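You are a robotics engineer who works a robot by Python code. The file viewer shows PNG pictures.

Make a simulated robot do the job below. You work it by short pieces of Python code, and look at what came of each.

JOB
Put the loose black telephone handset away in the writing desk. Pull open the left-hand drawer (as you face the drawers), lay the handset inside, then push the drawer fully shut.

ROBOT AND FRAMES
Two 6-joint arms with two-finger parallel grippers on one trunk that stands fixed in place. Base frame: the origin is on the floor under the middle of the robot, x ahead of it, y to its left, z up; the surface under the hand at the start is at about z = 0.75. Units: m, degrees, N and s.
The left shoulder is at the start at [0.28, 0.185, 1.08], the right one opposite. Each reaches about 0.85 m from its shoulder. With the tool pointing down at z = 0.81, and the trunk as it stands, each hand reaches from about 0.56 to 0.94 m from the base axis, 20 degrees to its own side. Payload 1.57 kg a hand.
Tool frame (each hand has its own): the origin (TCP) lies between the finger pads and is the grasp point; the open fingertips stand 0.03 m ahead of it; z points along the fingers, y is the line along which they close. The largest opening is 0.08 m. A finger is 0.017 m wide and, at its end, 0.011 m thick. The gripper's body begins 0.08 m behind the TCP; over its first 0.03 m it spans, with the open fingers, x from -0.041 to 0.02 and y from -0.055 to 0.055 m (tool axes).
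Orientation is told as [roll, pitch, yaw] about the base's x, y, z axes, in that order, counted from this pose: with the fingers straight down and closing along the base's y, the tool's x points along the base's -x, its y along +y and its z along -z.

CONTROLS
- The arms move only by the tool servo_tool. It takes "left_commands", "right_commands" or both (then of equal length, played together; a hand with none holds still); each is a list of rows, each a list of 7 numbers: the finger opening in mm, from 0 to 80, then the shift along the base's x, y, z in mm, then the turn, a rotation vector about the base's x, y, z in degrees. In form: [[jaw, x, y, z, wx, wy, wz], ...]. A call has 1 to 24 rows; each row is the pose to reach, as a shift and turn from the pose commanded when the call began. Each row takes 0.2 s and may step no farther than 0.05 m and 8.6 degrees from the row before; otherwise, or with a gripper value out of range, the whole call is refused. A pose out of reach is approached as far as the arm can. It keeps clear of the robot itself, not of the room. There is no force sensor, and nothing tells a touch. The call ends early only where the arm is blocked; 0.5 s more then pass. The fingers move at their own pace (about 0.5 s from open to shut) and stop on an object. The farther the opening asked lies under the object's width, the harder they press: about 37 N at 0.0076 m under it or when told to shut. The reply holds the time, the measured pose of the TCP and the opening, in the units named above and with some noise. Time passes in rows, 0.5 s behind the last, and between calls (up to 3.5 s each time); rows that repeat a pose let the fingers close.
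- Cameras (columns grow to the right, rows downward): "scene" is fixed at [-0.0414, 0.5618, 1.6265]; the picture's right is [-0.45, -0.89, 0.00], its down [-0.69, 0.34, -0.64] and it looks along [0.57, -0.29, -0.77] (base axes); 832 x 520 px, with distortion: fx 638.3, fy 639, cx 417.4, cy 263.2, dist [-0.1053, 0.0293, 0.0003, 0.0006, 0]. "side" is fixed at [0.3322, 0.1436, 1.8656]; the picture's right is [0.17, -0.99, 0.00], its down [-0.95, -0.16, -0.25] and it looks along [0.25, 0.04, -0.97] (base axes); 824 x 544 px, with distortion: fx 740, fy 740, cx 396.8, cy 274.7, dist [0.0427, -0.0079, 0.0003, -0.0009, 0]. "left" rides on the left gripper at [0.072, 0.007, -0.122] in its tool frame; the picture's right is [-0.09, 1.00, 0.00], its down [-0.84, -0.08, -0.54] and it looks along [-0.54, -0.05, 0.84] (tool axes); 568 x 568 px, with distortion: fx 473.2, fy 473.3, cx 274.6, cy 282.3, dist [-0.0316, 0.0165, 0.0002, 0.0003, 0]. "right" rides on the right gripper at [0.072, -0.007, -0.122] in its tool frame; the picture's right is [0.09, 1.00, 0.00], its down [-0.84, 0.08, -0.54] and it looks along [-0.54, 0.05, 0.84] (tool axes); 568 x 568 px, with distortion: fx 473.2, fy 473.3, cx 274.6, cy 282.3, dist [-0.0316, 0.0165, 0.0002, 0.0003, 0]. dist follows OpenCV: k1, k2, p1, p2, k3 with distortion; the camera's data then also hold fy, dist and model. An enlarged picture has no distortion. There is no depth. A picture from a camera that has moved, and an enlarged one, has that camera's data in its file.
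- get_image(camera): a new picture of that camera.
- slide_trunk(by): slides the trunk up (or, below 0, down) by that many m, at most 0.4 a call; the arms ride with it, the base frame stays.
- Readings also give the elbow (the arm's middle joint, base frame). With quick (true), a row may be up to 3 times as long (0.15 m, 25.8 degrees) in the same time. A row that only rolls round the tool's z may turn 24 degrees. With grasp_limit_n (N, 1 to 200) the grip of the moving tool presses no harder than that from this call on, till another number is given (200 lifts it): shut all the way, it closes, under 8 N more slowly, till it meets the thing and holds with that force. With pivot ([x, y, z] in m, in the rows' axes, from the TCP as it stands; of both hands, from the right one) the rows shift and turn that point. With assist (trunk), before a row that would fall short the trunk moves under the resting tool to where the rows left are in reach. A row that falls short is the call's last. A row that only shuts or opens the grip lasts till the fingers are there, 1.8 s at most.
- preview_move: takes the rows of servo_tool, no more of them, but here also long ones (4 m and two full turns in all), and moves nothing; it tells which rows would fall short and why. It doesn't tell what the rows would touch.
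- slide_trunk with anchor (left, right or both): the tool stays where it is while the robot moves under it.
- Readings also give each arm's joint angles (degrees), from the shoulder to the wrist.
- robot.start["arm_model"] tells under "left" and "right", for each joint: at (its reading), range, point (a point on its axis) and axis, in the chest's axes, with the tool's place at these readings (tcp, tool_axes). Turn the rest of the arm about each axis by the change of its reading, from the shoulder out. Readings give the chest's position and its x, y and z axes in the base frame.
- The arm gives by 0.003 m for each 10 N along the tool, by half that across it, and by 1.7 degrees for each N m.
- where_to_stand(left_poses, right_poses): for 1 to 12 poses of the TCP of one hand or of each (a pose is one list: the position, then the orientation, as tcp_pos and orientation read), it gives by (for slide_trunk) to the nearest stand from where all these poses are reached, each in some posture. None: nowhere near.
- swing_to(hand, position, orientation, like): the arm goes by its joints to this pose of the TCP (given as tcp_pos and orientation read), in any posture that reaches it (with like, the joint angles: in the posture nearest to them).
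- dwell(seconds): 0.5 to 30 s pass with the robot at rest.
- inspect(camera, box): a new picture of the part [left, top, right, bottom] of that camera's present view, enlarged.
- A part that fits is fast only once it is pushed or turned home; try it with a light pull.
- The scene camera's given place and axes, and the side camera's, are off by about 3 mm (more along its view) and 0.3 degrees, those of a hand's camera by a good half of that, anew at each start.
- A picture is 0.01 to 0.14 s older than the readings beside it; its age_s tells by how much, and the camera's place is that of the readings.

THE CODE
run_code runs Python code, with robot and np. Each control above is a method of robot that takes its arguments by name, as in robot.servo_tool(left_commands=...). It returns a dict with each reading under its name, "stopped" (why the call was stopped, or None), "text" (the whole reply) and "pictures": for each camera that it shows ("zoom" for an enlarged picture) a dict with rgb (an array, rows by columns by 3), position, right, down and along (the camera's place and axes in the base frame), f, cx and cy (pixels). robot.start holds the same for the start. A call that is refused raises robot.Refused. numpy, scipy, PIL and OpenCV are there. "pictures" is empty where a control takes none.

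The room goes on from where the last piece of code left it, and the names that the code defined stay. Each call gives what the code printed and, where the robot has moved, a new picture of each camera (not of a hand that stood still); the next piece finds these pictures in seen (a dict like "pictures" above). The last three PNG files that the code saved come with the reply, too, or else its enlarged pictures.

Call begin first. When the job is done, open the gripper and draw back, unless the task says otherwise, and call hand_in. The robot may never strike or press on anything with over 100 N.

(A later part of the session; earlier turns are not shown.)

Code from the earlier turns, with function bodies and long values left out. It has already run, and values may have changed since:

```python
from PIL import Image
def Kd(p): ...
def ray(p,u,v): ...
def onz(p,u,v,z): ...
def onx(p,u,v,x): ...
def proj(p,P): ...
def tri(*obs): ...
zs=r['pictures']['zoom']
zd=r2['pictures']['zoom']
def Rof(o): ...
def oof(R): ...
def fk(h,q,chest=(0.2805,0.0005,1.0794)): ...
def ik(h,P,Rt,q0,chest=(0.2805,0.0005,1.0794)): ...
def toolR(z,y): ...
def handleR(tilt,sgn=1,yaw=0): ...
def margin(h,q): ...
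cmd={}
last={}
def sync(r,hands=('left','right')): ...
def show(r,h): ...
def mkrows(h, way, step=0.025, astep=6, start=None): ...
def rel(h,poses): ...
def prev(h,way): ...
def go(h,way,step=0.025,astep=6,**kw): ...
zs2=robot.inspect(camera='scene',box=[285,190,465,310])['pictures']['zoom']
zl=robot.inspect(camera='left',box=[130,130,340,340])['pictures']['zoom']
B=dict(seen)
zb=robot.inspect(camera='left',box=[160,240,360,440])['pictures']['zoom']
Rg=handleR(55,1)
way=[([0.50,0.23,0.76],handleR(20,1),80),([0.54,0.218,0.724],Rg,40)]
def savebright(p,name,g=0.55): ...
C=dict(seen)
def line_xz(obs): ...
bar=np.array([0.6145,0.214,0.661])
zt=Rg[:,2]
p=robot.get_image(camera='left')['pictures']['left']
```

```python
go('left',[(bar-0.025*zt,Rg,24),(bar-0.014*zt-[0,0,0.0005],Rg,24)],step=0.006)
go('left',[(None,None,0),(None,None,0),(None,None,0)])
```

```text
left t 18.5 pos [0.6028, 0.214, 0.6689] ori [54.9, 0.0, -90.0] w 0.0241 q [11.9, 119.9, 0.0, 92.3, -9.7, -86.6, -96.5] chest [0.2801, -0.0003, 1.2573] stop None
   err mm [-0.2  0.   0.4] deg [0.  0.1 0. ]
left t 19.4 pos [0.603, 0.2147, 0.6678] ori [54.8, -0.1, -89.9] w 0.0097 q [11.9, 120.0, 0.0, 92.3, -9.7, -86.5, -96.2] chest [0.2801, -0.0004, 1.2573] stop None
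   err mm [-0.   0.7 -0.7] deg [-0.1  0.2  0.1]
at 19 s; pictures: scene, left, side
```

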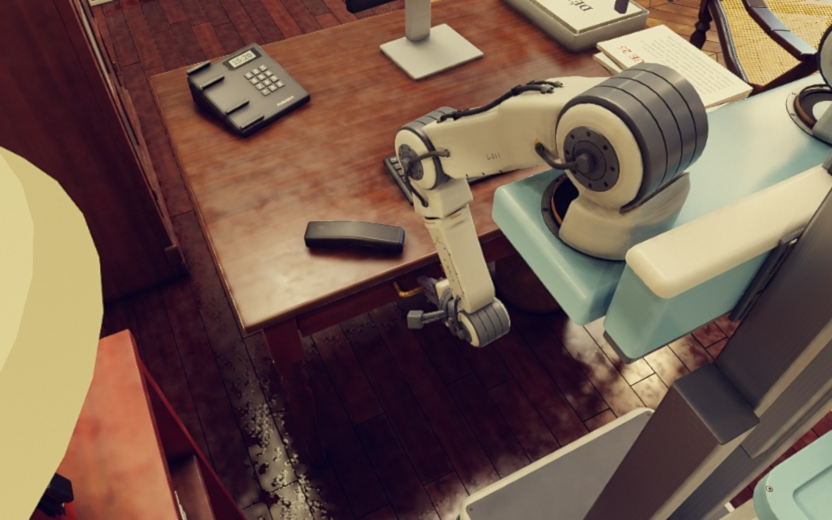

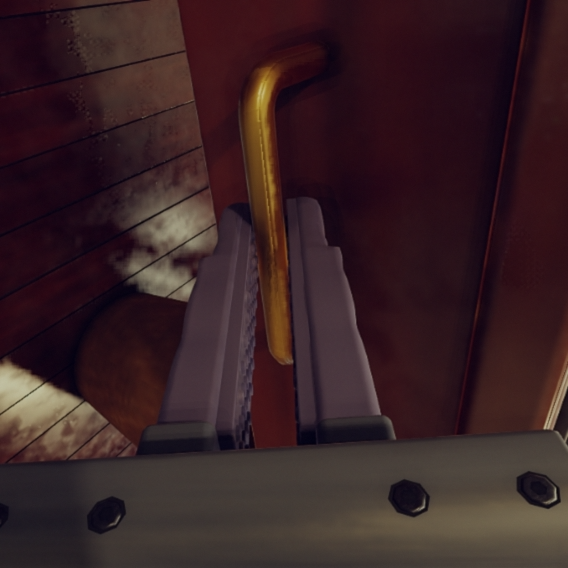

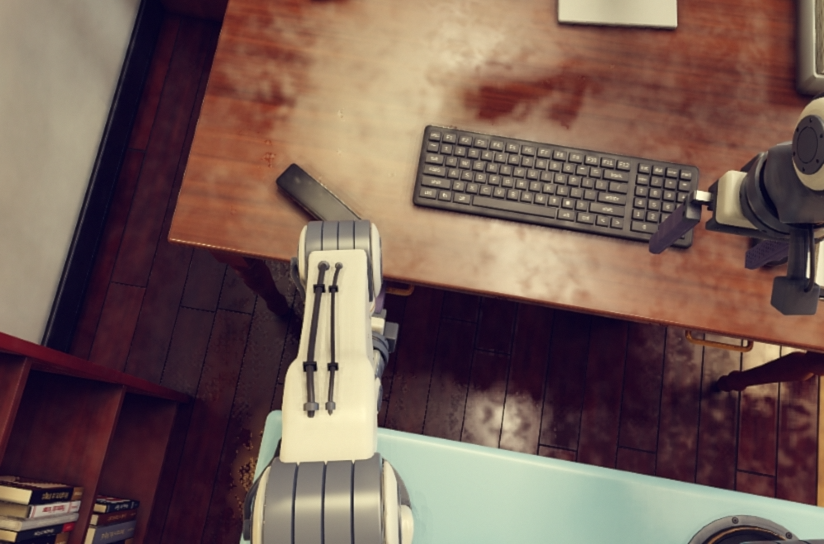

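```python
G0=cmd['left'][0].copy()
r=go('left',[(G0-[0.015,0,0],None,0)],step=0.004)
e=np.array(r['left_tcp_pos'])-cmd['left'][0]
if np.linalg.norm(e)<0.005 and r['left_gripper_width']>0.007:
    r=go('left',[(G0-[0.08,0,0],None,0)],step=0.008)
```

```text
left t 20.6 pos [0.5919, 0.2148, 0.6686] ori [55.0, -0.1, -89.9] w 0.0097 q [12.9, 120.9, 0.0, 93.1, -10.5, -88.3, -97.0] chest [0.2804, -0.0003, 1.2573] stop None
   err mm [3.9 0.8 0.1] deg [-0.1 -0.   0.1]
left t 22.9 pos [0.5257, 0.2131, 0.6687] ori [55.2, -0.1, -89.9] w 0.0097 q [25.3, 126.7, 0.0, 96.5, -20.6, -95.3, -107.0] chest [0.2803, -0.0004, 1.2573] stop None
   err mm [ 2.7 -0.9  0.2] deg [-0.1 -0.2  0.1]
at 23 s; pictures: scene, left, side
```

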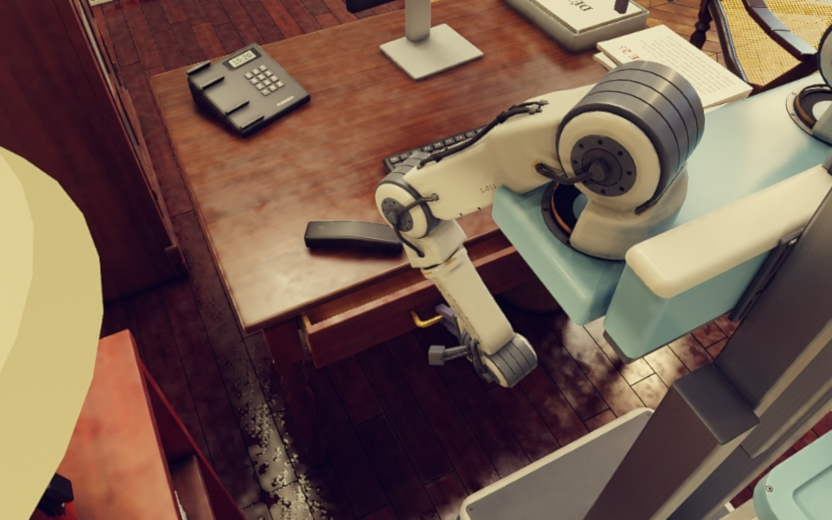

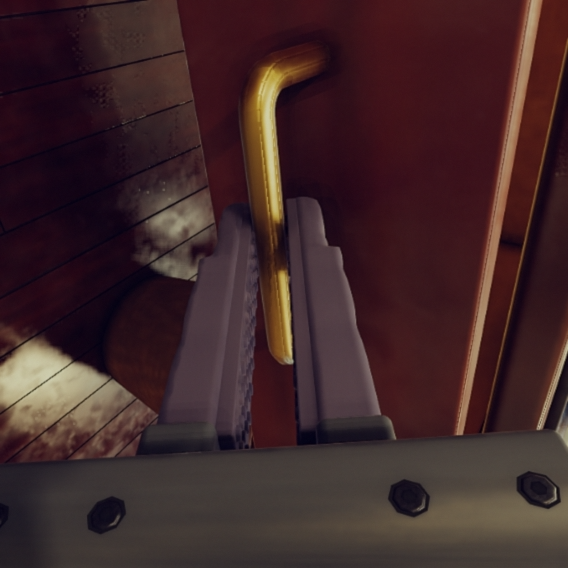

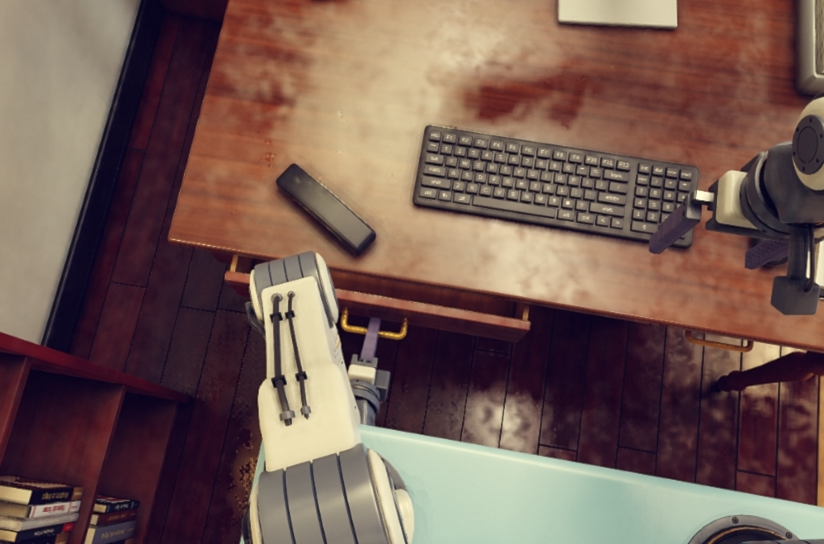

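```python
cur=np.array(last['r']['left_tcp_pos'])
bar1=np.array([cur[0]+0.0115,0.214,0.661])
go('left',[(np.array([cur[0],0.214,0.6685]),None,0),(None,None,20),(None,None,20)])
way=[]
for t in [48,41,34,27,21,15]:
    R=handleR(t);way.append((bar1-0.013*R[:,2],R,20))
p=prev('left',way)
if 'short' not in p['text']: go('left',way,astep=4)
```

```text
left t 23.8 pos [0.5256, 0.2141, 0.6689] ori [55.2, -0.1, -89.9] w 0.0196 q [26.0, 126.9, 0.0, 96.5, -21.2, -95.2, -107.4] chest [0.2801, -0.0003, 1.2574] stop None
   err mm [-0.1  0.1  0.4] deg [-0.1 -0.2  0.1]
every row is in reach
left t 26.8 pos [0.5343, 0.2151, 0.6741] ori [15.0, 0.1, -90.0] w 0.0196 q [8.5, 101.1, 0.0, 109.6, -3.0, -45.7, -96.2] chest [0.2801, -0.0004, 1.2573] stop None
   err mm [0.5 1.1 0.5] deg [ 0.1 -0.   0. ]
at 27 s; pictures: scene, left, side
```

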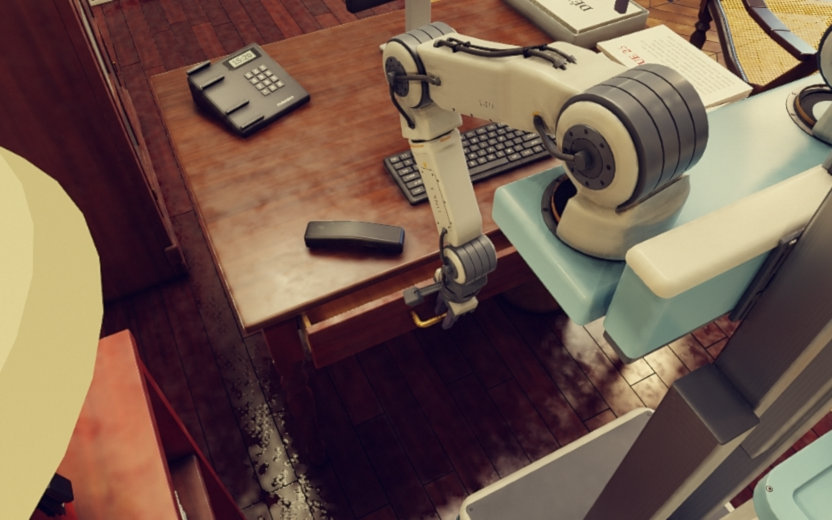

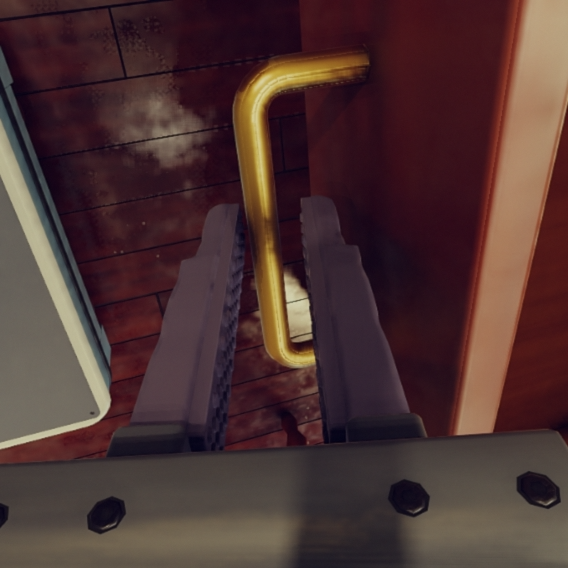

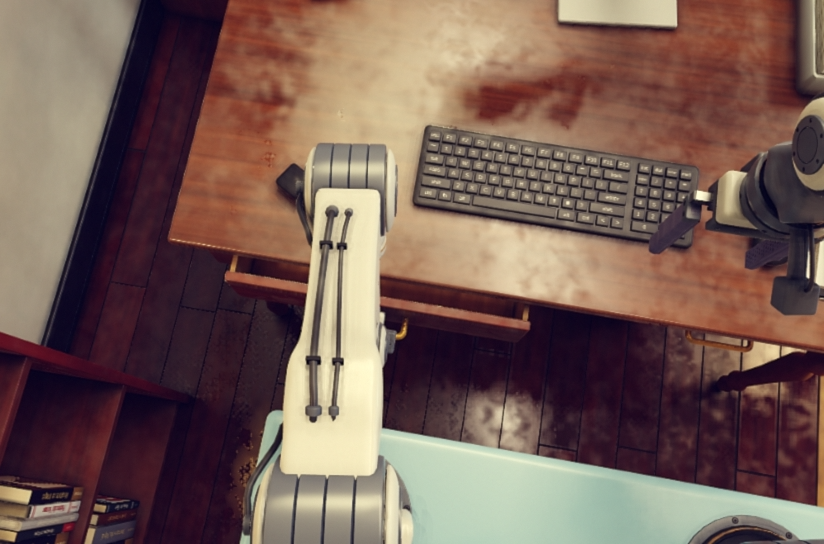

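```python
P=cmd['left'][0]+[-0.0025,0,-0.003]
go('left',[(P,None,20),(None,None,0),(None,None,0)])
G1=P.copy()
prev('left',[(G1-[0.135,0,0],None,0)])
for d in [0.03,0.06,0.08,0.10,0.115,0.13]:
    r=go('left',[(G1-[d,0,0],None,0)],step=0.007)
    e=np.array(r['left_tcp_pos'])-cmd['left'][0]
    if r['stopped'] or np.linalg.norm(e)>0.0055 or r['left_gripper_width']<0.007 or r['left_gripper_width']>0.012: print('halt');break
```

```text
left t 27.6 pos [0.5334, 0.2149, 0.6736] ori [15.2, 0.1, -89.7] w 0.0099 q [8.5, 101.4, 0.0, 109.4, -2.9, -45.9, -95.9] chest [0.28, -0.0005, 1.2574] stop None
   err mm [2.1 0.9 3. ] deg [ 0.1 -0.2  0.3]
every row is in reach
left t 29.1 pos [0.5064, 0.2167, 0.6728] ori [15.9, 0.0, -89.6] w 0.0099 q [10.1, 103.8, 0.0, 112.4, -3.3, -51.9, -97.3] chest [0.2801, -0.0006, 1.2574] stop None
   err mm [5.1 2.7 2.2] deg [ 0.  -0.9  0.4]
halt
at 29 s; pictures: scene, left, side
```

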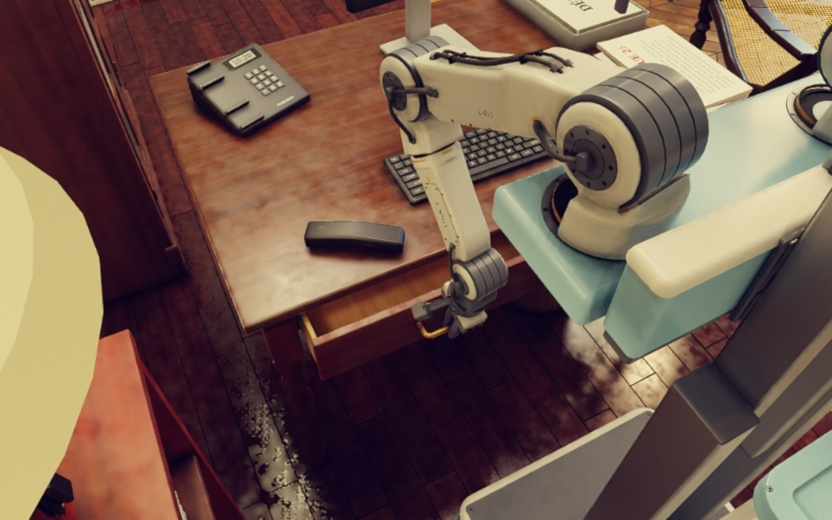

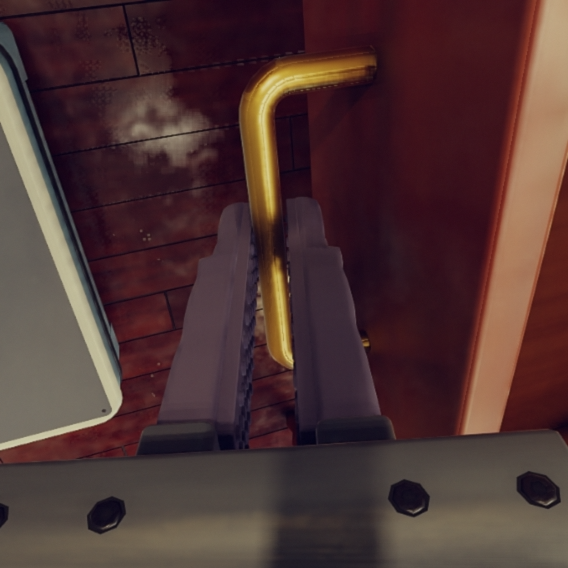

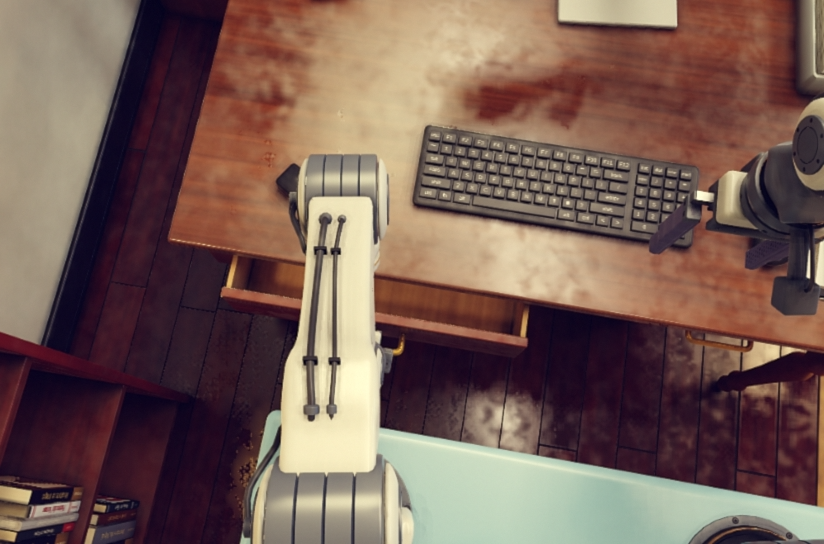

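```python
G1=G1+[0,0.001,0.002]
for d in [0.055,0.08,0.10,0.12,0.135]:
    r=go('left',[(G1-[d,0,0],None,0)],step=0.007)
    e=np.array(r['left_tcp_pos'])-cmd['left'][0]
    if r['stopped'] or abs(e[0])>0.008 or r['left_gripper_width']<0.007 or r['left_gripper_width']>0.012: print('halt');break
```

```text
left t 30.4 pos [0.4797, 0.2141, 0.6725] ori [15.6, 0.0, -89.7] w 0.0099 q [12.1, 106.2, 0.0, 114.8, -3.9, -56.5, -99.2] chest [0.2803, -0.0004, 1.2573] stop None
   err mm [ 3.4 -0.9 -0.1] deg [ 0.  -0.6  0.3]
left t 31.5 pos [0.4541, 0.2145, 0.6741] ori [15.8, -0.1, -89.6] w 0.0099 q [14.8, 108.8, 0.0, 116.7, -4.6, -60.8, -101.7] chest [0.2802, -0.0005, 1.2574] stop None
   err mm [ 2.8 -0.5  1.5] deg [-0.1 -0.8  0.4]
left t 32.6 pos [0.4341, 0.2135, 0.6735] ori [15.6, -0.2, -89.7] w 0.0099 q [18.1, 111.0, 0.0, 118.0, -5.5, -64.0, -104.7] chest [0.2802, -0.0006, 1.2573] stop None
   err mm [ 2.8 -1.5  0.9] deg [-0.2 -0.6  0.3]
left t 33.6 pos [0.4142, 0.2149, 0.6734] ori [15.8, -0.2, -89.8] w 0.0099 q [22.2, 113.3, 0.0, 118.9, -6.5, -67.0, -108.6] chest [0.2802, -0.0004, 1.2574] stop None
   err mm [ 2.9 -0.1  0.8] deg [-0.2 -0.8  0.2]
left t 34.8 pos [0.3998, 0.2145, 0.6731] ori [15.8, -0.1, -89.8] w 0.0099 q [27.2, 115.1, 0.0, 119.6, -7.7, -68.9, -113.1] chest [0.2802, -0.0004, 1.2574] stop None
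   err mm [ 3.5 -0.5  0.5] deg [-0.1 -0.8  0.2]
at 35 s; pictures: scene, left, side
```

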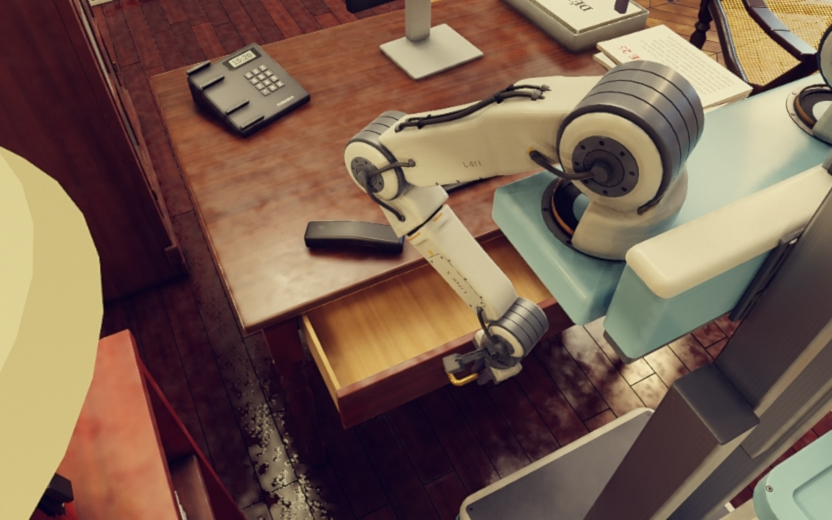

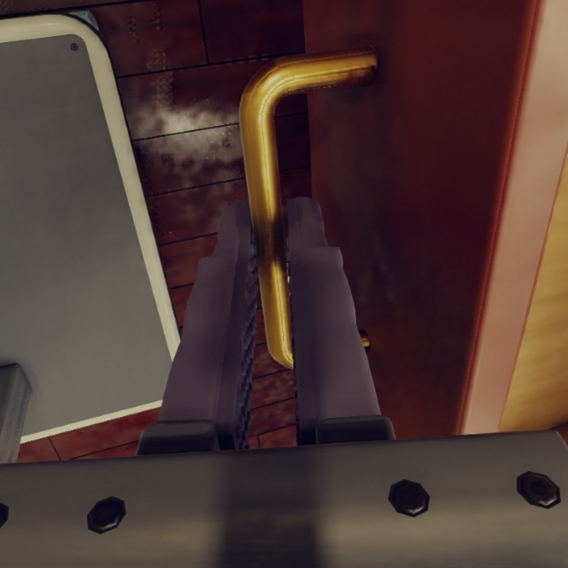

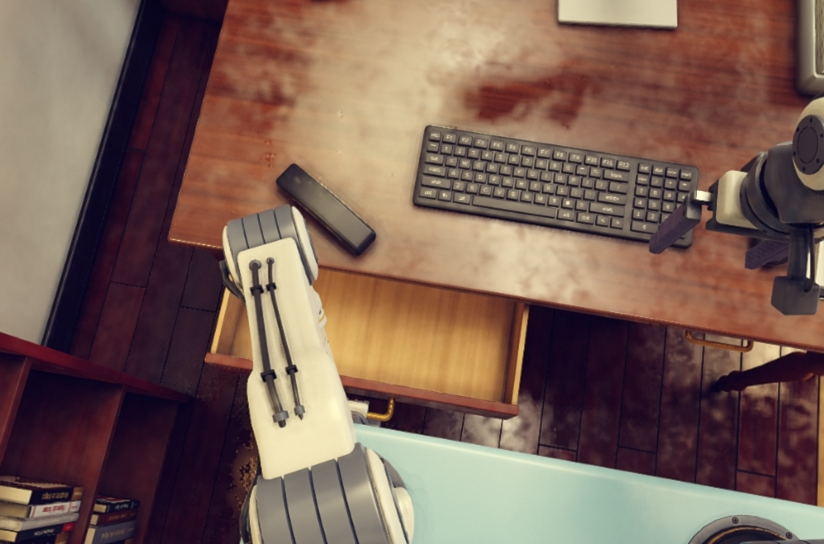

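```python
R15=handleR(15)
P=np.array([0.3992,0.2145,0.673])
barOpen=P+0.0125*R15[:,2];print(barOpen)
go('left',[(P,None,0),(None,None,20),(None,None,20)])
go('left',[(P-0.05*R15[:,2],None,20)],step=0.012)
way=[([0.41,0.22,0.79],handleR(5),20),([0.54,0.27,0.88],Rof([0,0,-100]),80),([0.699,0.319,0.89],Rof([0,0,-122]),80)]
p=prev('left',way)
if 'short' not in p['text']: go('left',way)
```

```text
[0.4024 0.2145 0.6609]
left t 35.6 pos [0.3997, 0.2138, 0.6734] ori [15.1, 0.1, -90.0] w 0.0198 q [25.3, 114.9, 0.0, 119.6, -6.9, -68.4, -112.0] chest [0.28, -0.0003, 1.2573] stop None
   err mm [ 0.5 -0.7  0.4] deg [ 0.1 -0.1 -0. ]
left t 37.2 pos [0.3873, 0.213, 0.7225] ori [15.1, 0.0, -90.0] w 0.0198 q [30.4, 110.7, 0.0, 130.8, -7.8, -74.8, -117.4] chest [0.2801, -0.0004, 1.2573] stop None
   err mm [ 1.  -1.5  1.2] deg [ 0.  -0.1  0. ]
every row is in reach
left t 41.2 pos [0.6985, 0.3205, 0.8927] ori [-0.1, 0.1, -121.9] w 0.0797 q [17.8, 62.4, 0.0, 97.9, -0.5, 19.7, -139.4] chest [0.2801, -0.0004, 1.2573] stop None
   err mm [-0.5  1.5  2.7] deg [0.1 0.  0.1]
at 41 s; pictures: scene, left, side
```

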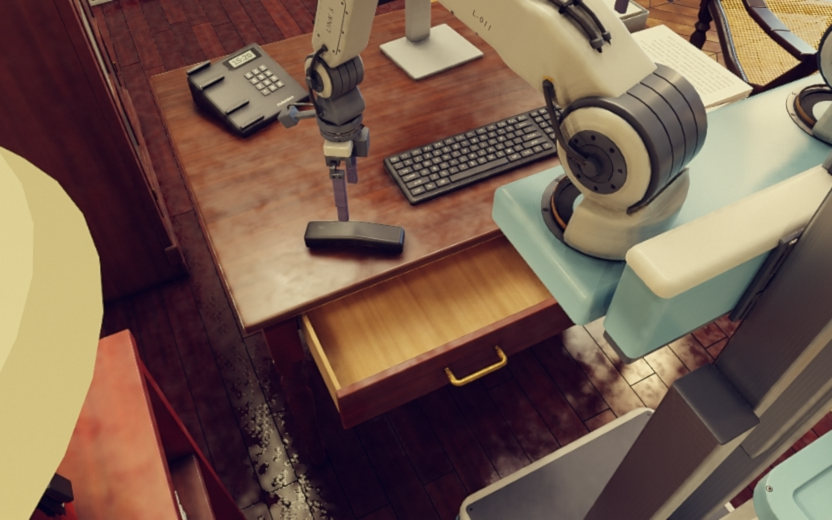

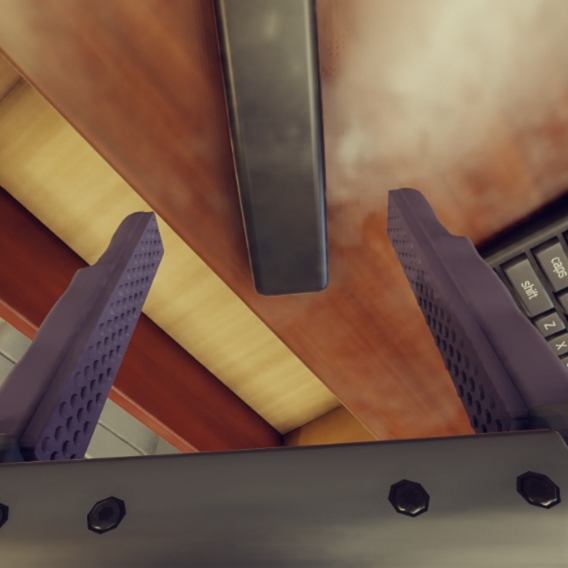

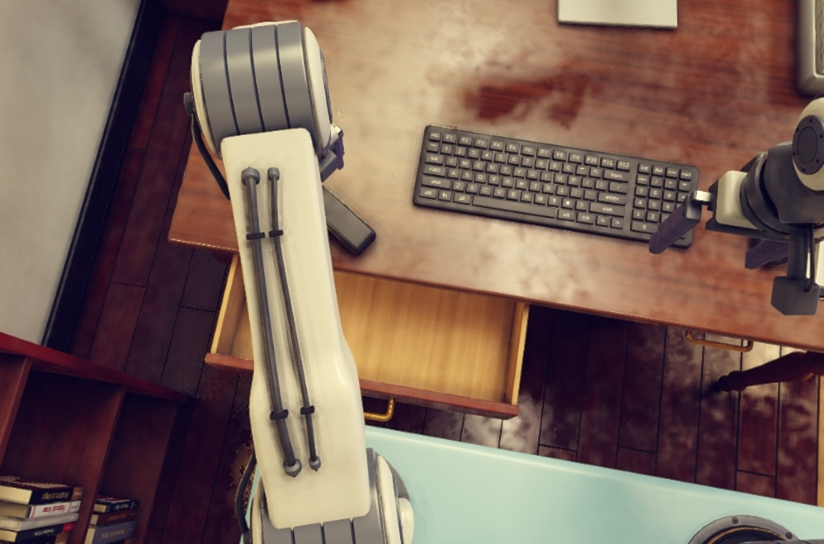

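```python
D=dict(seen)
L=D['left']
print('near-end corners',tri((L,259,291),(zl,187,250),(zs2,527,228),(zd,405,330)),tri((L,325,287),(zl,162,312),(zs2,535,166),(zd,451,282)))
print('far-end corners',tri((zl,520,385),(zs2,113,203),(zd,186,142)),tri((zl,484,447),(zs2,133,137),(zd,232,93)))
for z in [0.775,0.785]:
    print(z,[onz(L,*uv,z) for uv in [(256,290),(328,286),(238,170),(325,165),(216,10),(316,10)]])
print('desk edge',line_xz([(L,230,288),(zb,280,458),(C['left'],442,130)]))
print('drawer floor front right corner',tri((L,283,434),(D['side'],503,398)))
print('floor/wall lines', [onz(L,283,434,z) for z in (0.61,0.62,0.63)],[onz(L,20,78,z) for z in (0.61,0.62,0.63)])
print('front top', onz(D['side'],206,362,0.718),onz(D['side'],517,416,0.718),onz(D['side'],208,353,0.718),onz(D['side'],518,405,0.718))
print('front top L corner',tri((D['side'],206,361),(D['scene'],338,399)))
z1=robot.inspect(camera='side',box=[340,260,560,440])['pictures']['zoom']
z2=robot.inspect(camera='scene',box=[280,220,600,440])['pictures']['zoom']
```

```text
near-end corners (array([0.6386, 0.2547, 0.7816]), [0.004, 0.004, 0.0033, 0.0037]) (array([0.6709, 0.2349, 0.7794]), [0.002, 0.0022, 0.0028, 0.003])
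far-end corners (array([0.7227, 0.3994, 0.7877]), [0.0037, 0.004, 0.0003]) (array([0.757 , 0.3797, 0.7862]), [0.0026, 0.0026, 0.0001])
0.775 [array([0.6369, 0.2572, 0.775 ]), array([0.6733, 0.2332, 0.775 ]), array([0.6763, 0.3218, 0.775 ]), array([0.714 , 0.2965, 0.775 ]), array([0.7153, 0.3842, 0.775 ]), array([0.7504, 0.3573, 0.775 ])]
0.785 [array([0.6413, 0.2622, 0.785 ]), array([0.6762, 0.2392, 0.785 ]), array([0.6791, 0.3241, 0.785 ]), array([0.7152, 0.2998, 0.785 ]), array([0.7165, 0.3838, 0.785 ]), array([0.7501, 0.3581, 0.785 ])]
desk edge (array([0.6139, 0.7504]), array([-0.0006,  0.0013, -0.0013]))
drawer floor front right corner (array([ 0.4675, -0.0077,  0.6259]), [0.0048, 0.0048])
floor/wall lines [array([ 0.4533, -0.0193,  0.61  ]), array([ 0.4605, -0.0095,  0.62  ]), array([0.4676, 0.0003, 0.63  ])] [array([0.5403, 0.4498, 0.61  ]), array([0.5453, 0.448 , 0.62  ]), array([0.5503, 0.4461, 0.63  ])]
front top [0.4382 0.4615 0.718 ] [ 0.4374 -0.0242  0.718 ] [0.4523 0.4618 0.718 ] [ 0.4541 -0.0236  0.718 ]
front top L corner (array([0.4395, 0.4613, 0.7207]), [0.0002, 0.0002])
at 41 s; pictures: 079_zoom.png, 080_zoom.png
```

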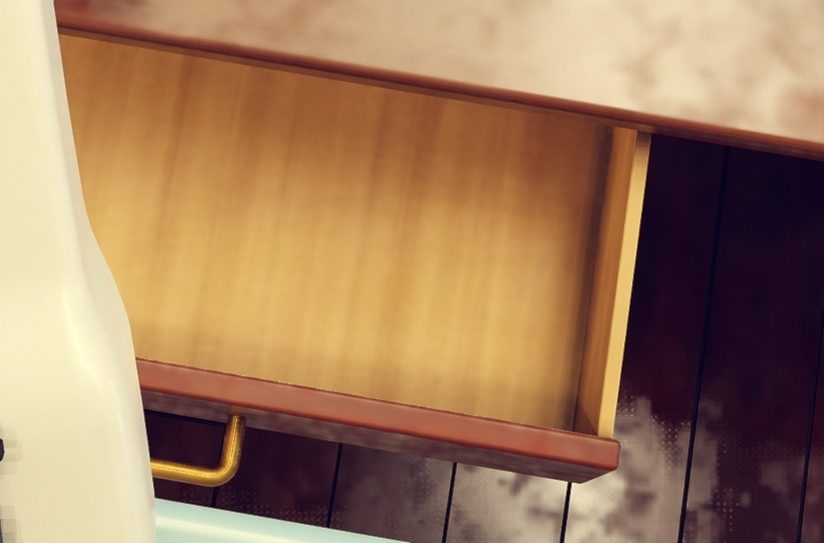

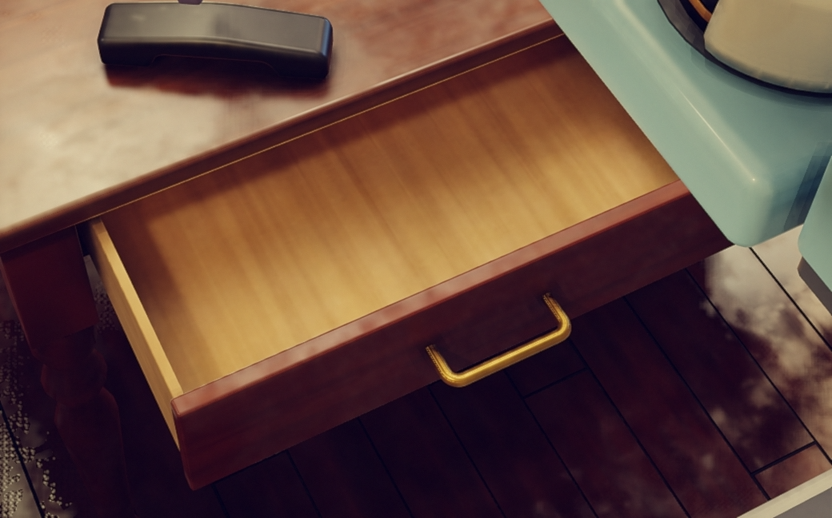

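```python
Rh=Rof([0,0,-121.5])
go('left',[([0.699,0.316,0.83],Rh,70)],step=0.015)
E=robot.get_image(camera='left')['pictures']['left']
Image.fromarray(E['rgb']).save('e.png')
go('left',[([0.699,0.316,0.786],Rh,70)],step=0.008)
```

```text
left t 42.7 pos [0.6999, 0.3161, 0.8332] ori [-0.2, 0.0, -121.5] w 0.0698 q [17.2, 71.9, 0.0, 91.8, -0.7, 16.4, -138.1] chest [0.2801, -0.0004, 1.2574] stop None
   err mm [0.9 0.1 3.2] deg [0.1 0.2 0. ]
left t 44.5 pos [0.6985, 0.3161, 0.7869] ori [-0.2, 0.0, -121.5] w 0.0698 q [17.3, 79.4, 0.0, 85.6, -0.7, 15.1, -138.2] chest [0.2801, -0.0004, 1.2573] stop None
   err mm [-0.5  0.1  0.9] deg [0.1 0.2 0. ]
at 44 s; pictures: scene, left, side, e.png
```

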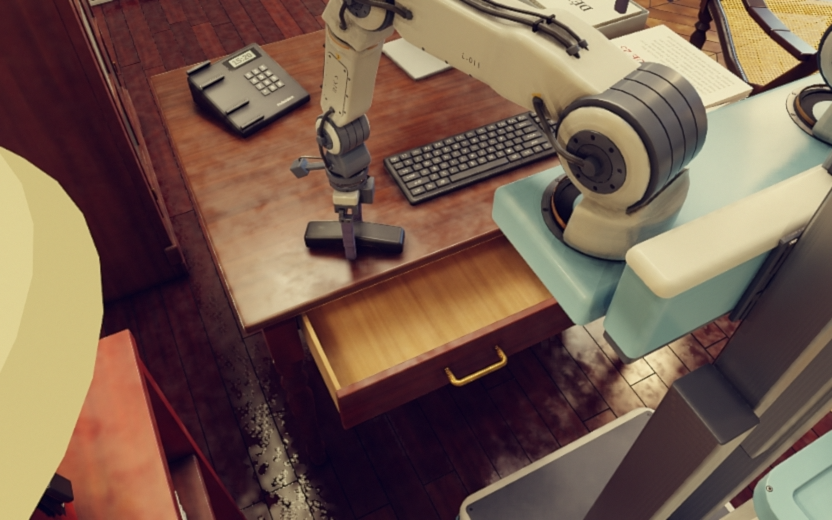

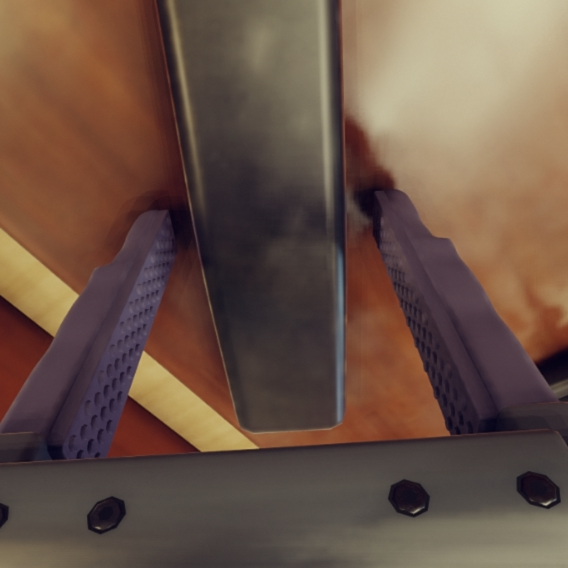

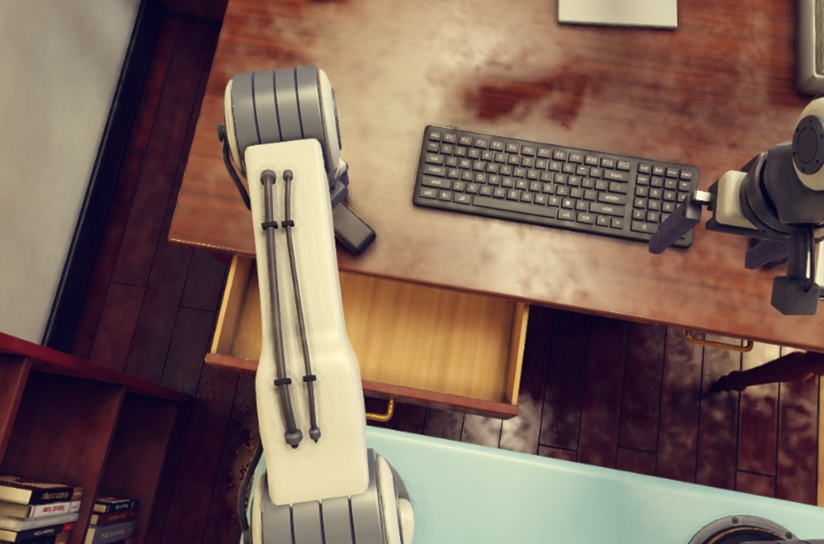

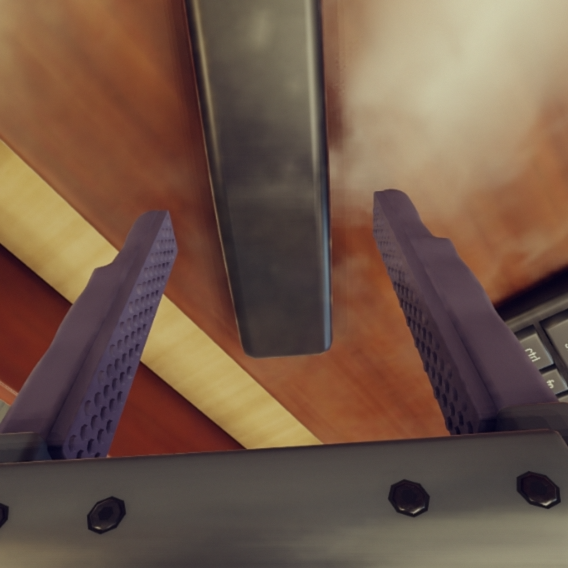

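```python
Pg=np.array([0.696,0.313,0.786])
go('left',[(Pg,Rh,70),(None,None,55),(None,None,48)])
r=go('left',[(None,None,0),(None,None,0),(None,None,0)],grasp_limit_n=25)
zgrasp=r['left_tcp_pos'][2]
r=go('left',[(Pg+[0,0,0.06],None,0)],step=0.01)
```

```text
left t 45.7 pos [0.6974, 0.3148, 0.7864] ori [-0.1, 0.0, -121.5] w 0.0477 q [17.2, 79.3, 0.0, 86.5, -0.8, 14.3, -138.0] chest [0.2801, -0.0004, 1.2573] stop None
   err mm [1.4 1.8 0.4] deg [ 0.1  0.1 -0. ]
left t 46.9 pos [0.6952, 0.3131, 0.7863] ori [-0.2, 0.1, -121.5] w 0.0396 q [17.1, 79.2, 0.0, 86.6, -1.0, 14.1, -137.7] chest [0.2801, -0.0004, 1.2574] stop None
   err mm [-0.8  0.1  0.3] deg [0.2 0.1 0. ]
left t 48.6 pos [0.6948, 0.312, 0.8445] ori [-0.1, 0.1, -121.5] w 0.0394 q [16.9, 69.5, 0.0, 94.7, -0.8, 15.8, -137.7] chest [0.2802, -0.0003, 1.2573] stop None
   err mm [-1.2 -1.  -1.5] deg [0.1 0.  0. ]
at 49 s; pictures: scene, left, side
```

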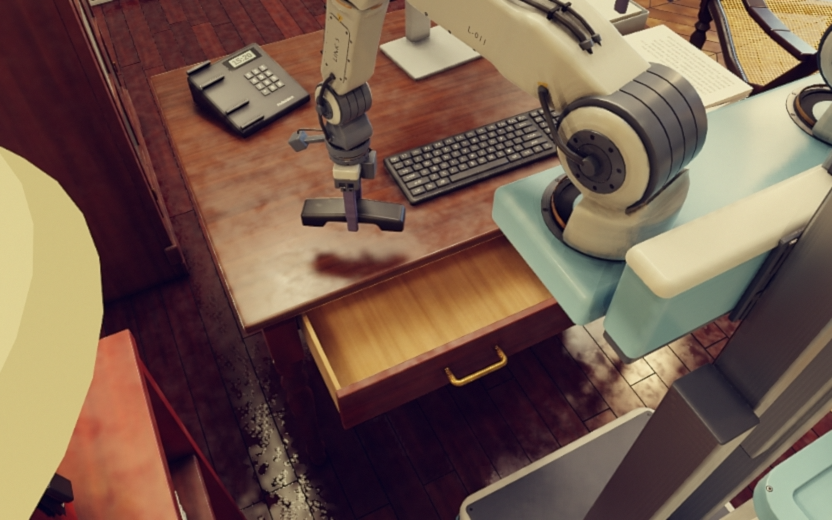

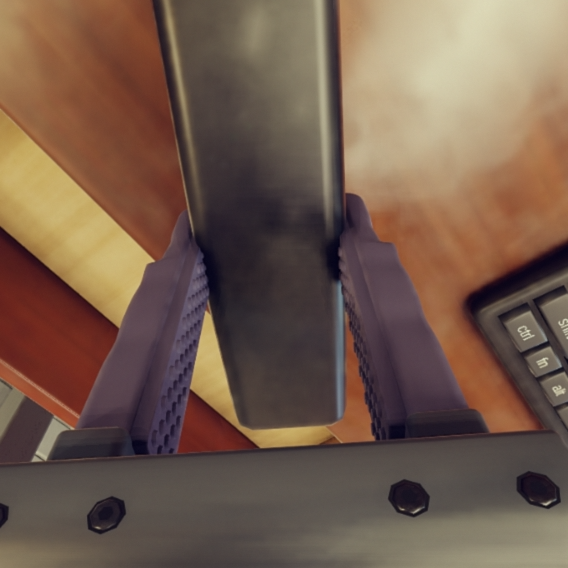

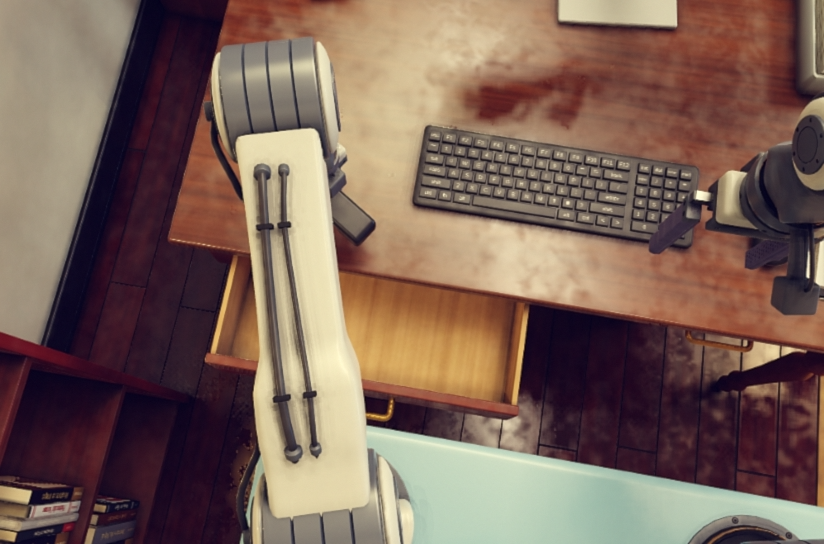

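```python
Rd=Rof([0,0,-90])
way=[([0.533,0.25,0.84],Rd,0),([0.533,0.25,0.76],Rd,0)]
p=prev('left',way+[([0.533,0.25,0.645],Rd,0)])
if 'short' not in p['text']:
    go('left',way,step=0.015,astep=4)
    F=robot.get_image(camera='left')['pictures']['left']
    Image.fromarray(F['rgb']).save('f.png')
    go('left',[([0.533,0.25,0.69],Rd,0)],step=0.01)
```

```text
every row is in reach
left t 52.8 pos [0.5311, 0.2519, 0.7604] ori [0.0, 0.0, -90.2] w 0.0394 q [14.9, 81.9, 0.0, 119.0, -0.6, -20.9, -104.5] chest [0.2801, -0.0004, 1.2574] stop None
   err mm [-1.9  1.9  0.4] deg [ 0.   0.  -0.2]
left t 54.6 pos [0.5322, 0.2497, 0.6908] ori [0.0, -0.1, -90.0] w 0.0394 q [14.7, 93.7, 0.0, 106.0, -0.6, -19.8, -104.2] chest [0.2801, -0.0003, 1.2573] stop None
   err mm [-0.8 -0.3  0.8] deg [-0.1 -0.  -0. ]
at 55 s; pictures: scene, left, side, f.png
```

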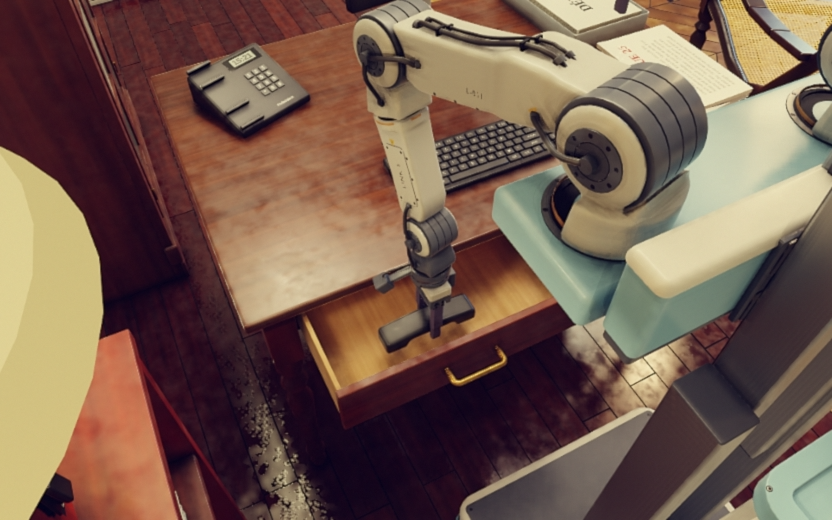

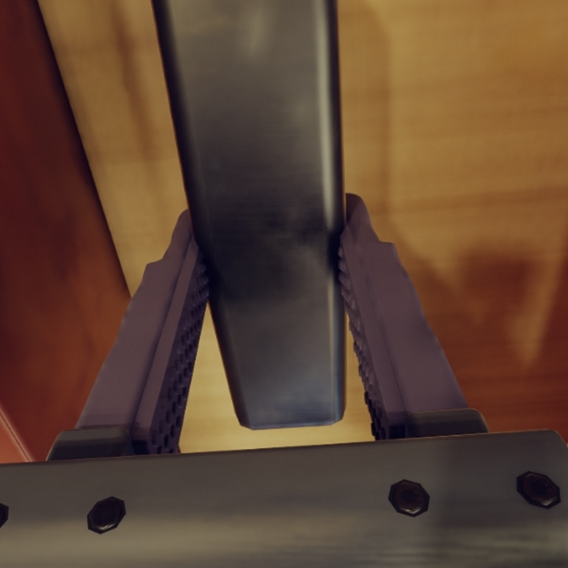

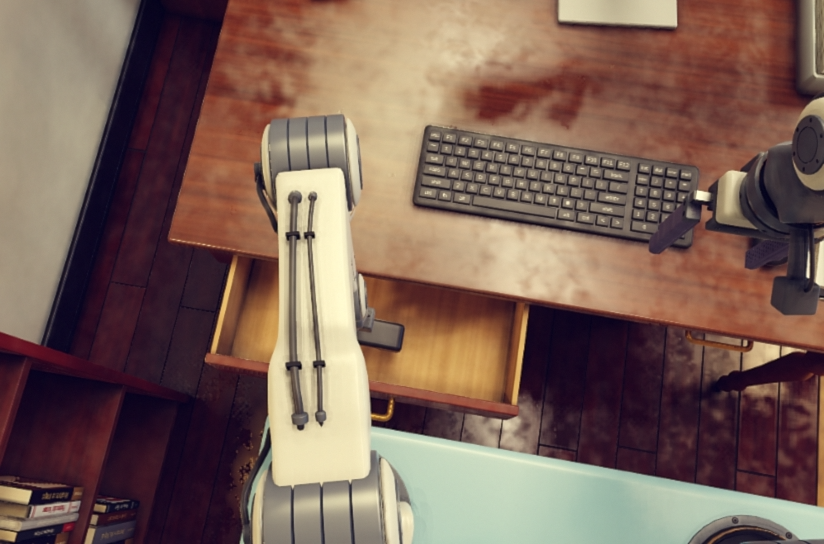

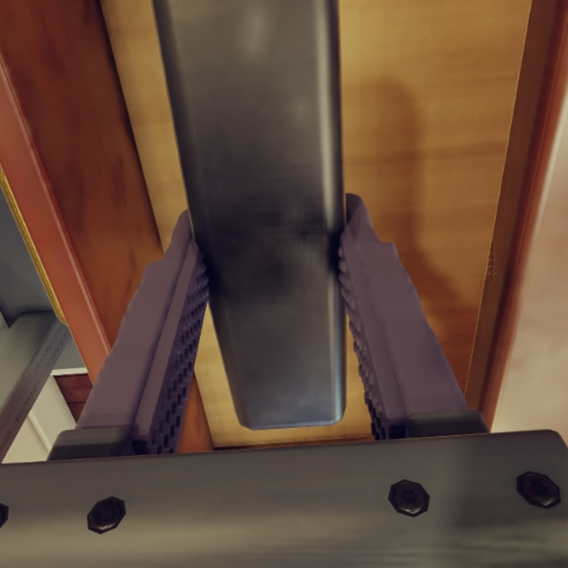

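```python
H=seen['left']
print(line_xz([(F,128,120),(H,75,125),(D['left'],200,368)]))
print(line_xz([(F,128,120),(H,75,125)]))
for u,v in [(38,0),(75,125),(128,292)]: print(onx(H,u,v,0.454))
for z in [0.668,0.662,0.658,0.654,0.651,0.648,0.645,0.642]:
    r=go('left',[([0.533,0.25,z],Rd,0),(None,None,0)],step=0.006)
    if r['left_tcp_pos'][2]-z>0.0022: print('contact');break
```

```text
(array([0.4567, 0.625 ]), array([-0.0004,  0.0006, -0.0002]))
(array([0.4533, 0.6158]), array([0., 0.]))
[0.454  0.3243 0.6156]
[0.454  0.28   0.6174]
[0.454  0.1972 0.6171]
left t 56.0 pos [0.5325, 0.2494, 0.6684] ori [0.1, -0.2, -90.2] w 0.0394 q [14.4, 97.4, 0.0, 101.4, -0.7, -18.9, -103.9] chest [0.2802, -0.0004, 1.2573] stop None
   err mm [-0.5 -0.6  0.4] deg [-0.2 -0.1 -0.2]
left t 56.7 pos [0.5326, 0.2484, 0.662] ori [0.1, -0.2, -90.2] w 0.0394 q [14.4, 98.5, 0.0, 100.0, -0.7, -18.5, -103.9] chest [0.2801, -0.0004, 1.2573] stop None
   err mm [-0.4 -1.6  0. ] deg [-0.2 -0.1 -0.2]
left t 57.3 pos [0.5335, 0.2486, 0.6589] ori [0.1, -0.2, -90.2] w 0.0394 q [14.4, 99.0, 0.0, 99.3, -0.7, -18.3, -103.9] chest [0.2801, -0.0004, 1.2573] stop None
   err mm [ 0.5 -1.4  0.9] deg [-0.2 -0.1 -0.2]
left t 58.1 pos [0.5343, 0.25, 0.6535] ori [0.1, -0.2, -90.0] w 0.0394 q [14.5, 99.8, 0.0, 98.2, -0.7, -18.0, -104.0] chest [0.2802, -0.0003, 1.2573] stop None
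   err mm [ 1.3  0.  -0.5] deg [-0.2 -0.1  0. ]
left t 58.9 pos [0.5314, 0.2494, 0.6502] ori [0.1, -0.2, -90.0] w 0.0394 q [14.5, 100.3, 0.0, 97.7, -0.7, -18.0, -104.0] chest [0.2802, -0.0004, 1.2573] stop None
   err mm [-1.6 -0.6 -0.8] deg [-0.2 -0.1  0. ]
left t 59.6 pos [0.533, 0.2505, 0.649] ori [0.0, -0.2, -90.0] w 0.0394 q [14.7, 100.8, 0.0, 97.0, -0.7, -17.7, -104.1] chest [0.2801, -0.0004, 1.2573] stop None
   err mm [0.  0.5 1. ] deg [-0.2 -0.  -0. ]
left t 60.3 pos [0.5325, 0.2488, 0.6489] ori [-0.1, 0.2, -90.3] w 0.0395 q [14.3, 100.9, 0.0, 96.7, 0.4, -17.5, -104.9] chest [0.2799, -0.0005, 1.2575] stop None
   err mm [-0.5 -1.2  3.9] deg [ 0.2  0.1 -0.3]
contact
at 60 s; pictures: scene, left, side
```

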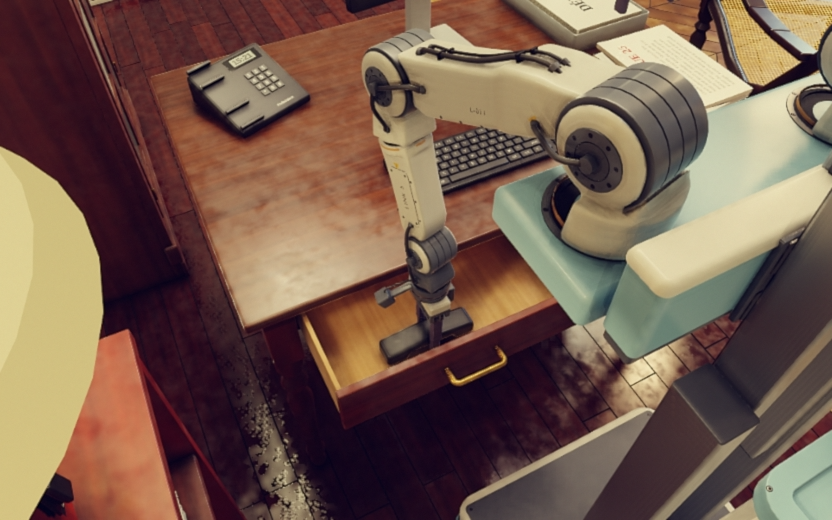

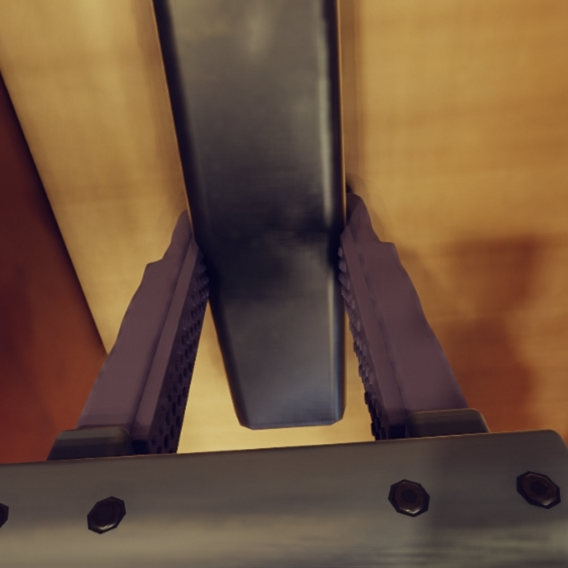

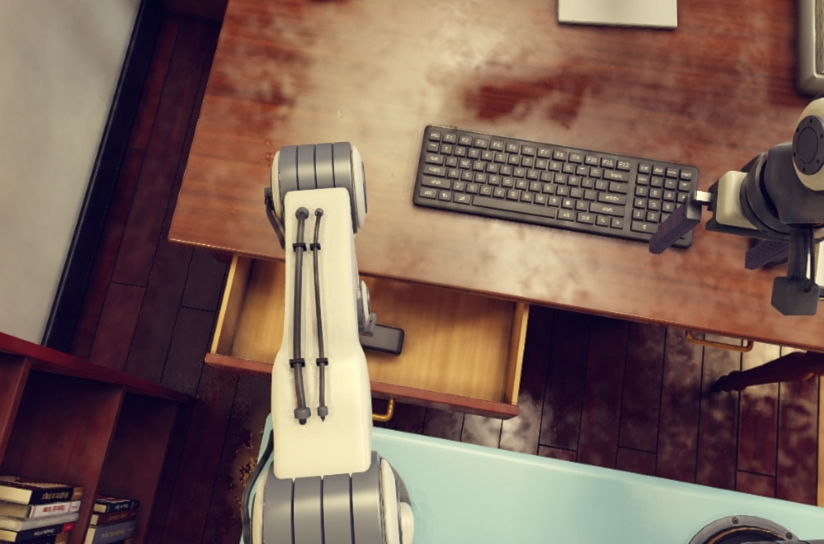

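```python
go('left',[([0.533,0.25,0.6485],Rd,0),(None,None,0),(None,None,58),(None,None,58),(None,None,58)])
go('left',[([0.533,0.25,0.70],Rd,58)],step=0.01)
go('left',[([0.533,0.25,0.80],Rd,58)],step=0.02)
```

```text
left t 61.6 pos [0.5342, 0.2505, 0.6485] ori [-0.1, 0.1, -90.3] w 0.0579 q [14.4, 100.9, 0.0, 96.5, 0.2, -17.3, -104.8] chest [0.2801, -0.0004, 1.2573] stop None
   err mm [1.2 0.5 0. ] deg [ 0.1  0.1 -0.3]
left t 63.3 pos [0.5317, 0.2499, 0.6985] ori [-0.1, 0.1, -90.3] w 0.0579 q [14.3, 92.3, 0.0, 107.8, 0.1, -20.0, -104.7] chest [0.2801, -0.0004, 1.2573] stop None
   err mm [-1.3 -0.1 -1.5] deg [ 0.1  0.1 -0.3]
left t 64.9 pos [0.5312, 0.2491, 0.7985] ori [-0.1, 0.1, -90.3] w 0.0579 q [14.4, 75.0, 0.0, 125.1, 0.2, -20.1, -104.7] chest [0.2801, -0.0004, 1.2573] stop None
   err mm [-1.8 -0.9 -1.5] deg [ 0.1  0.1 -0.3]
at 65 s; pictures: scene, left, side
```

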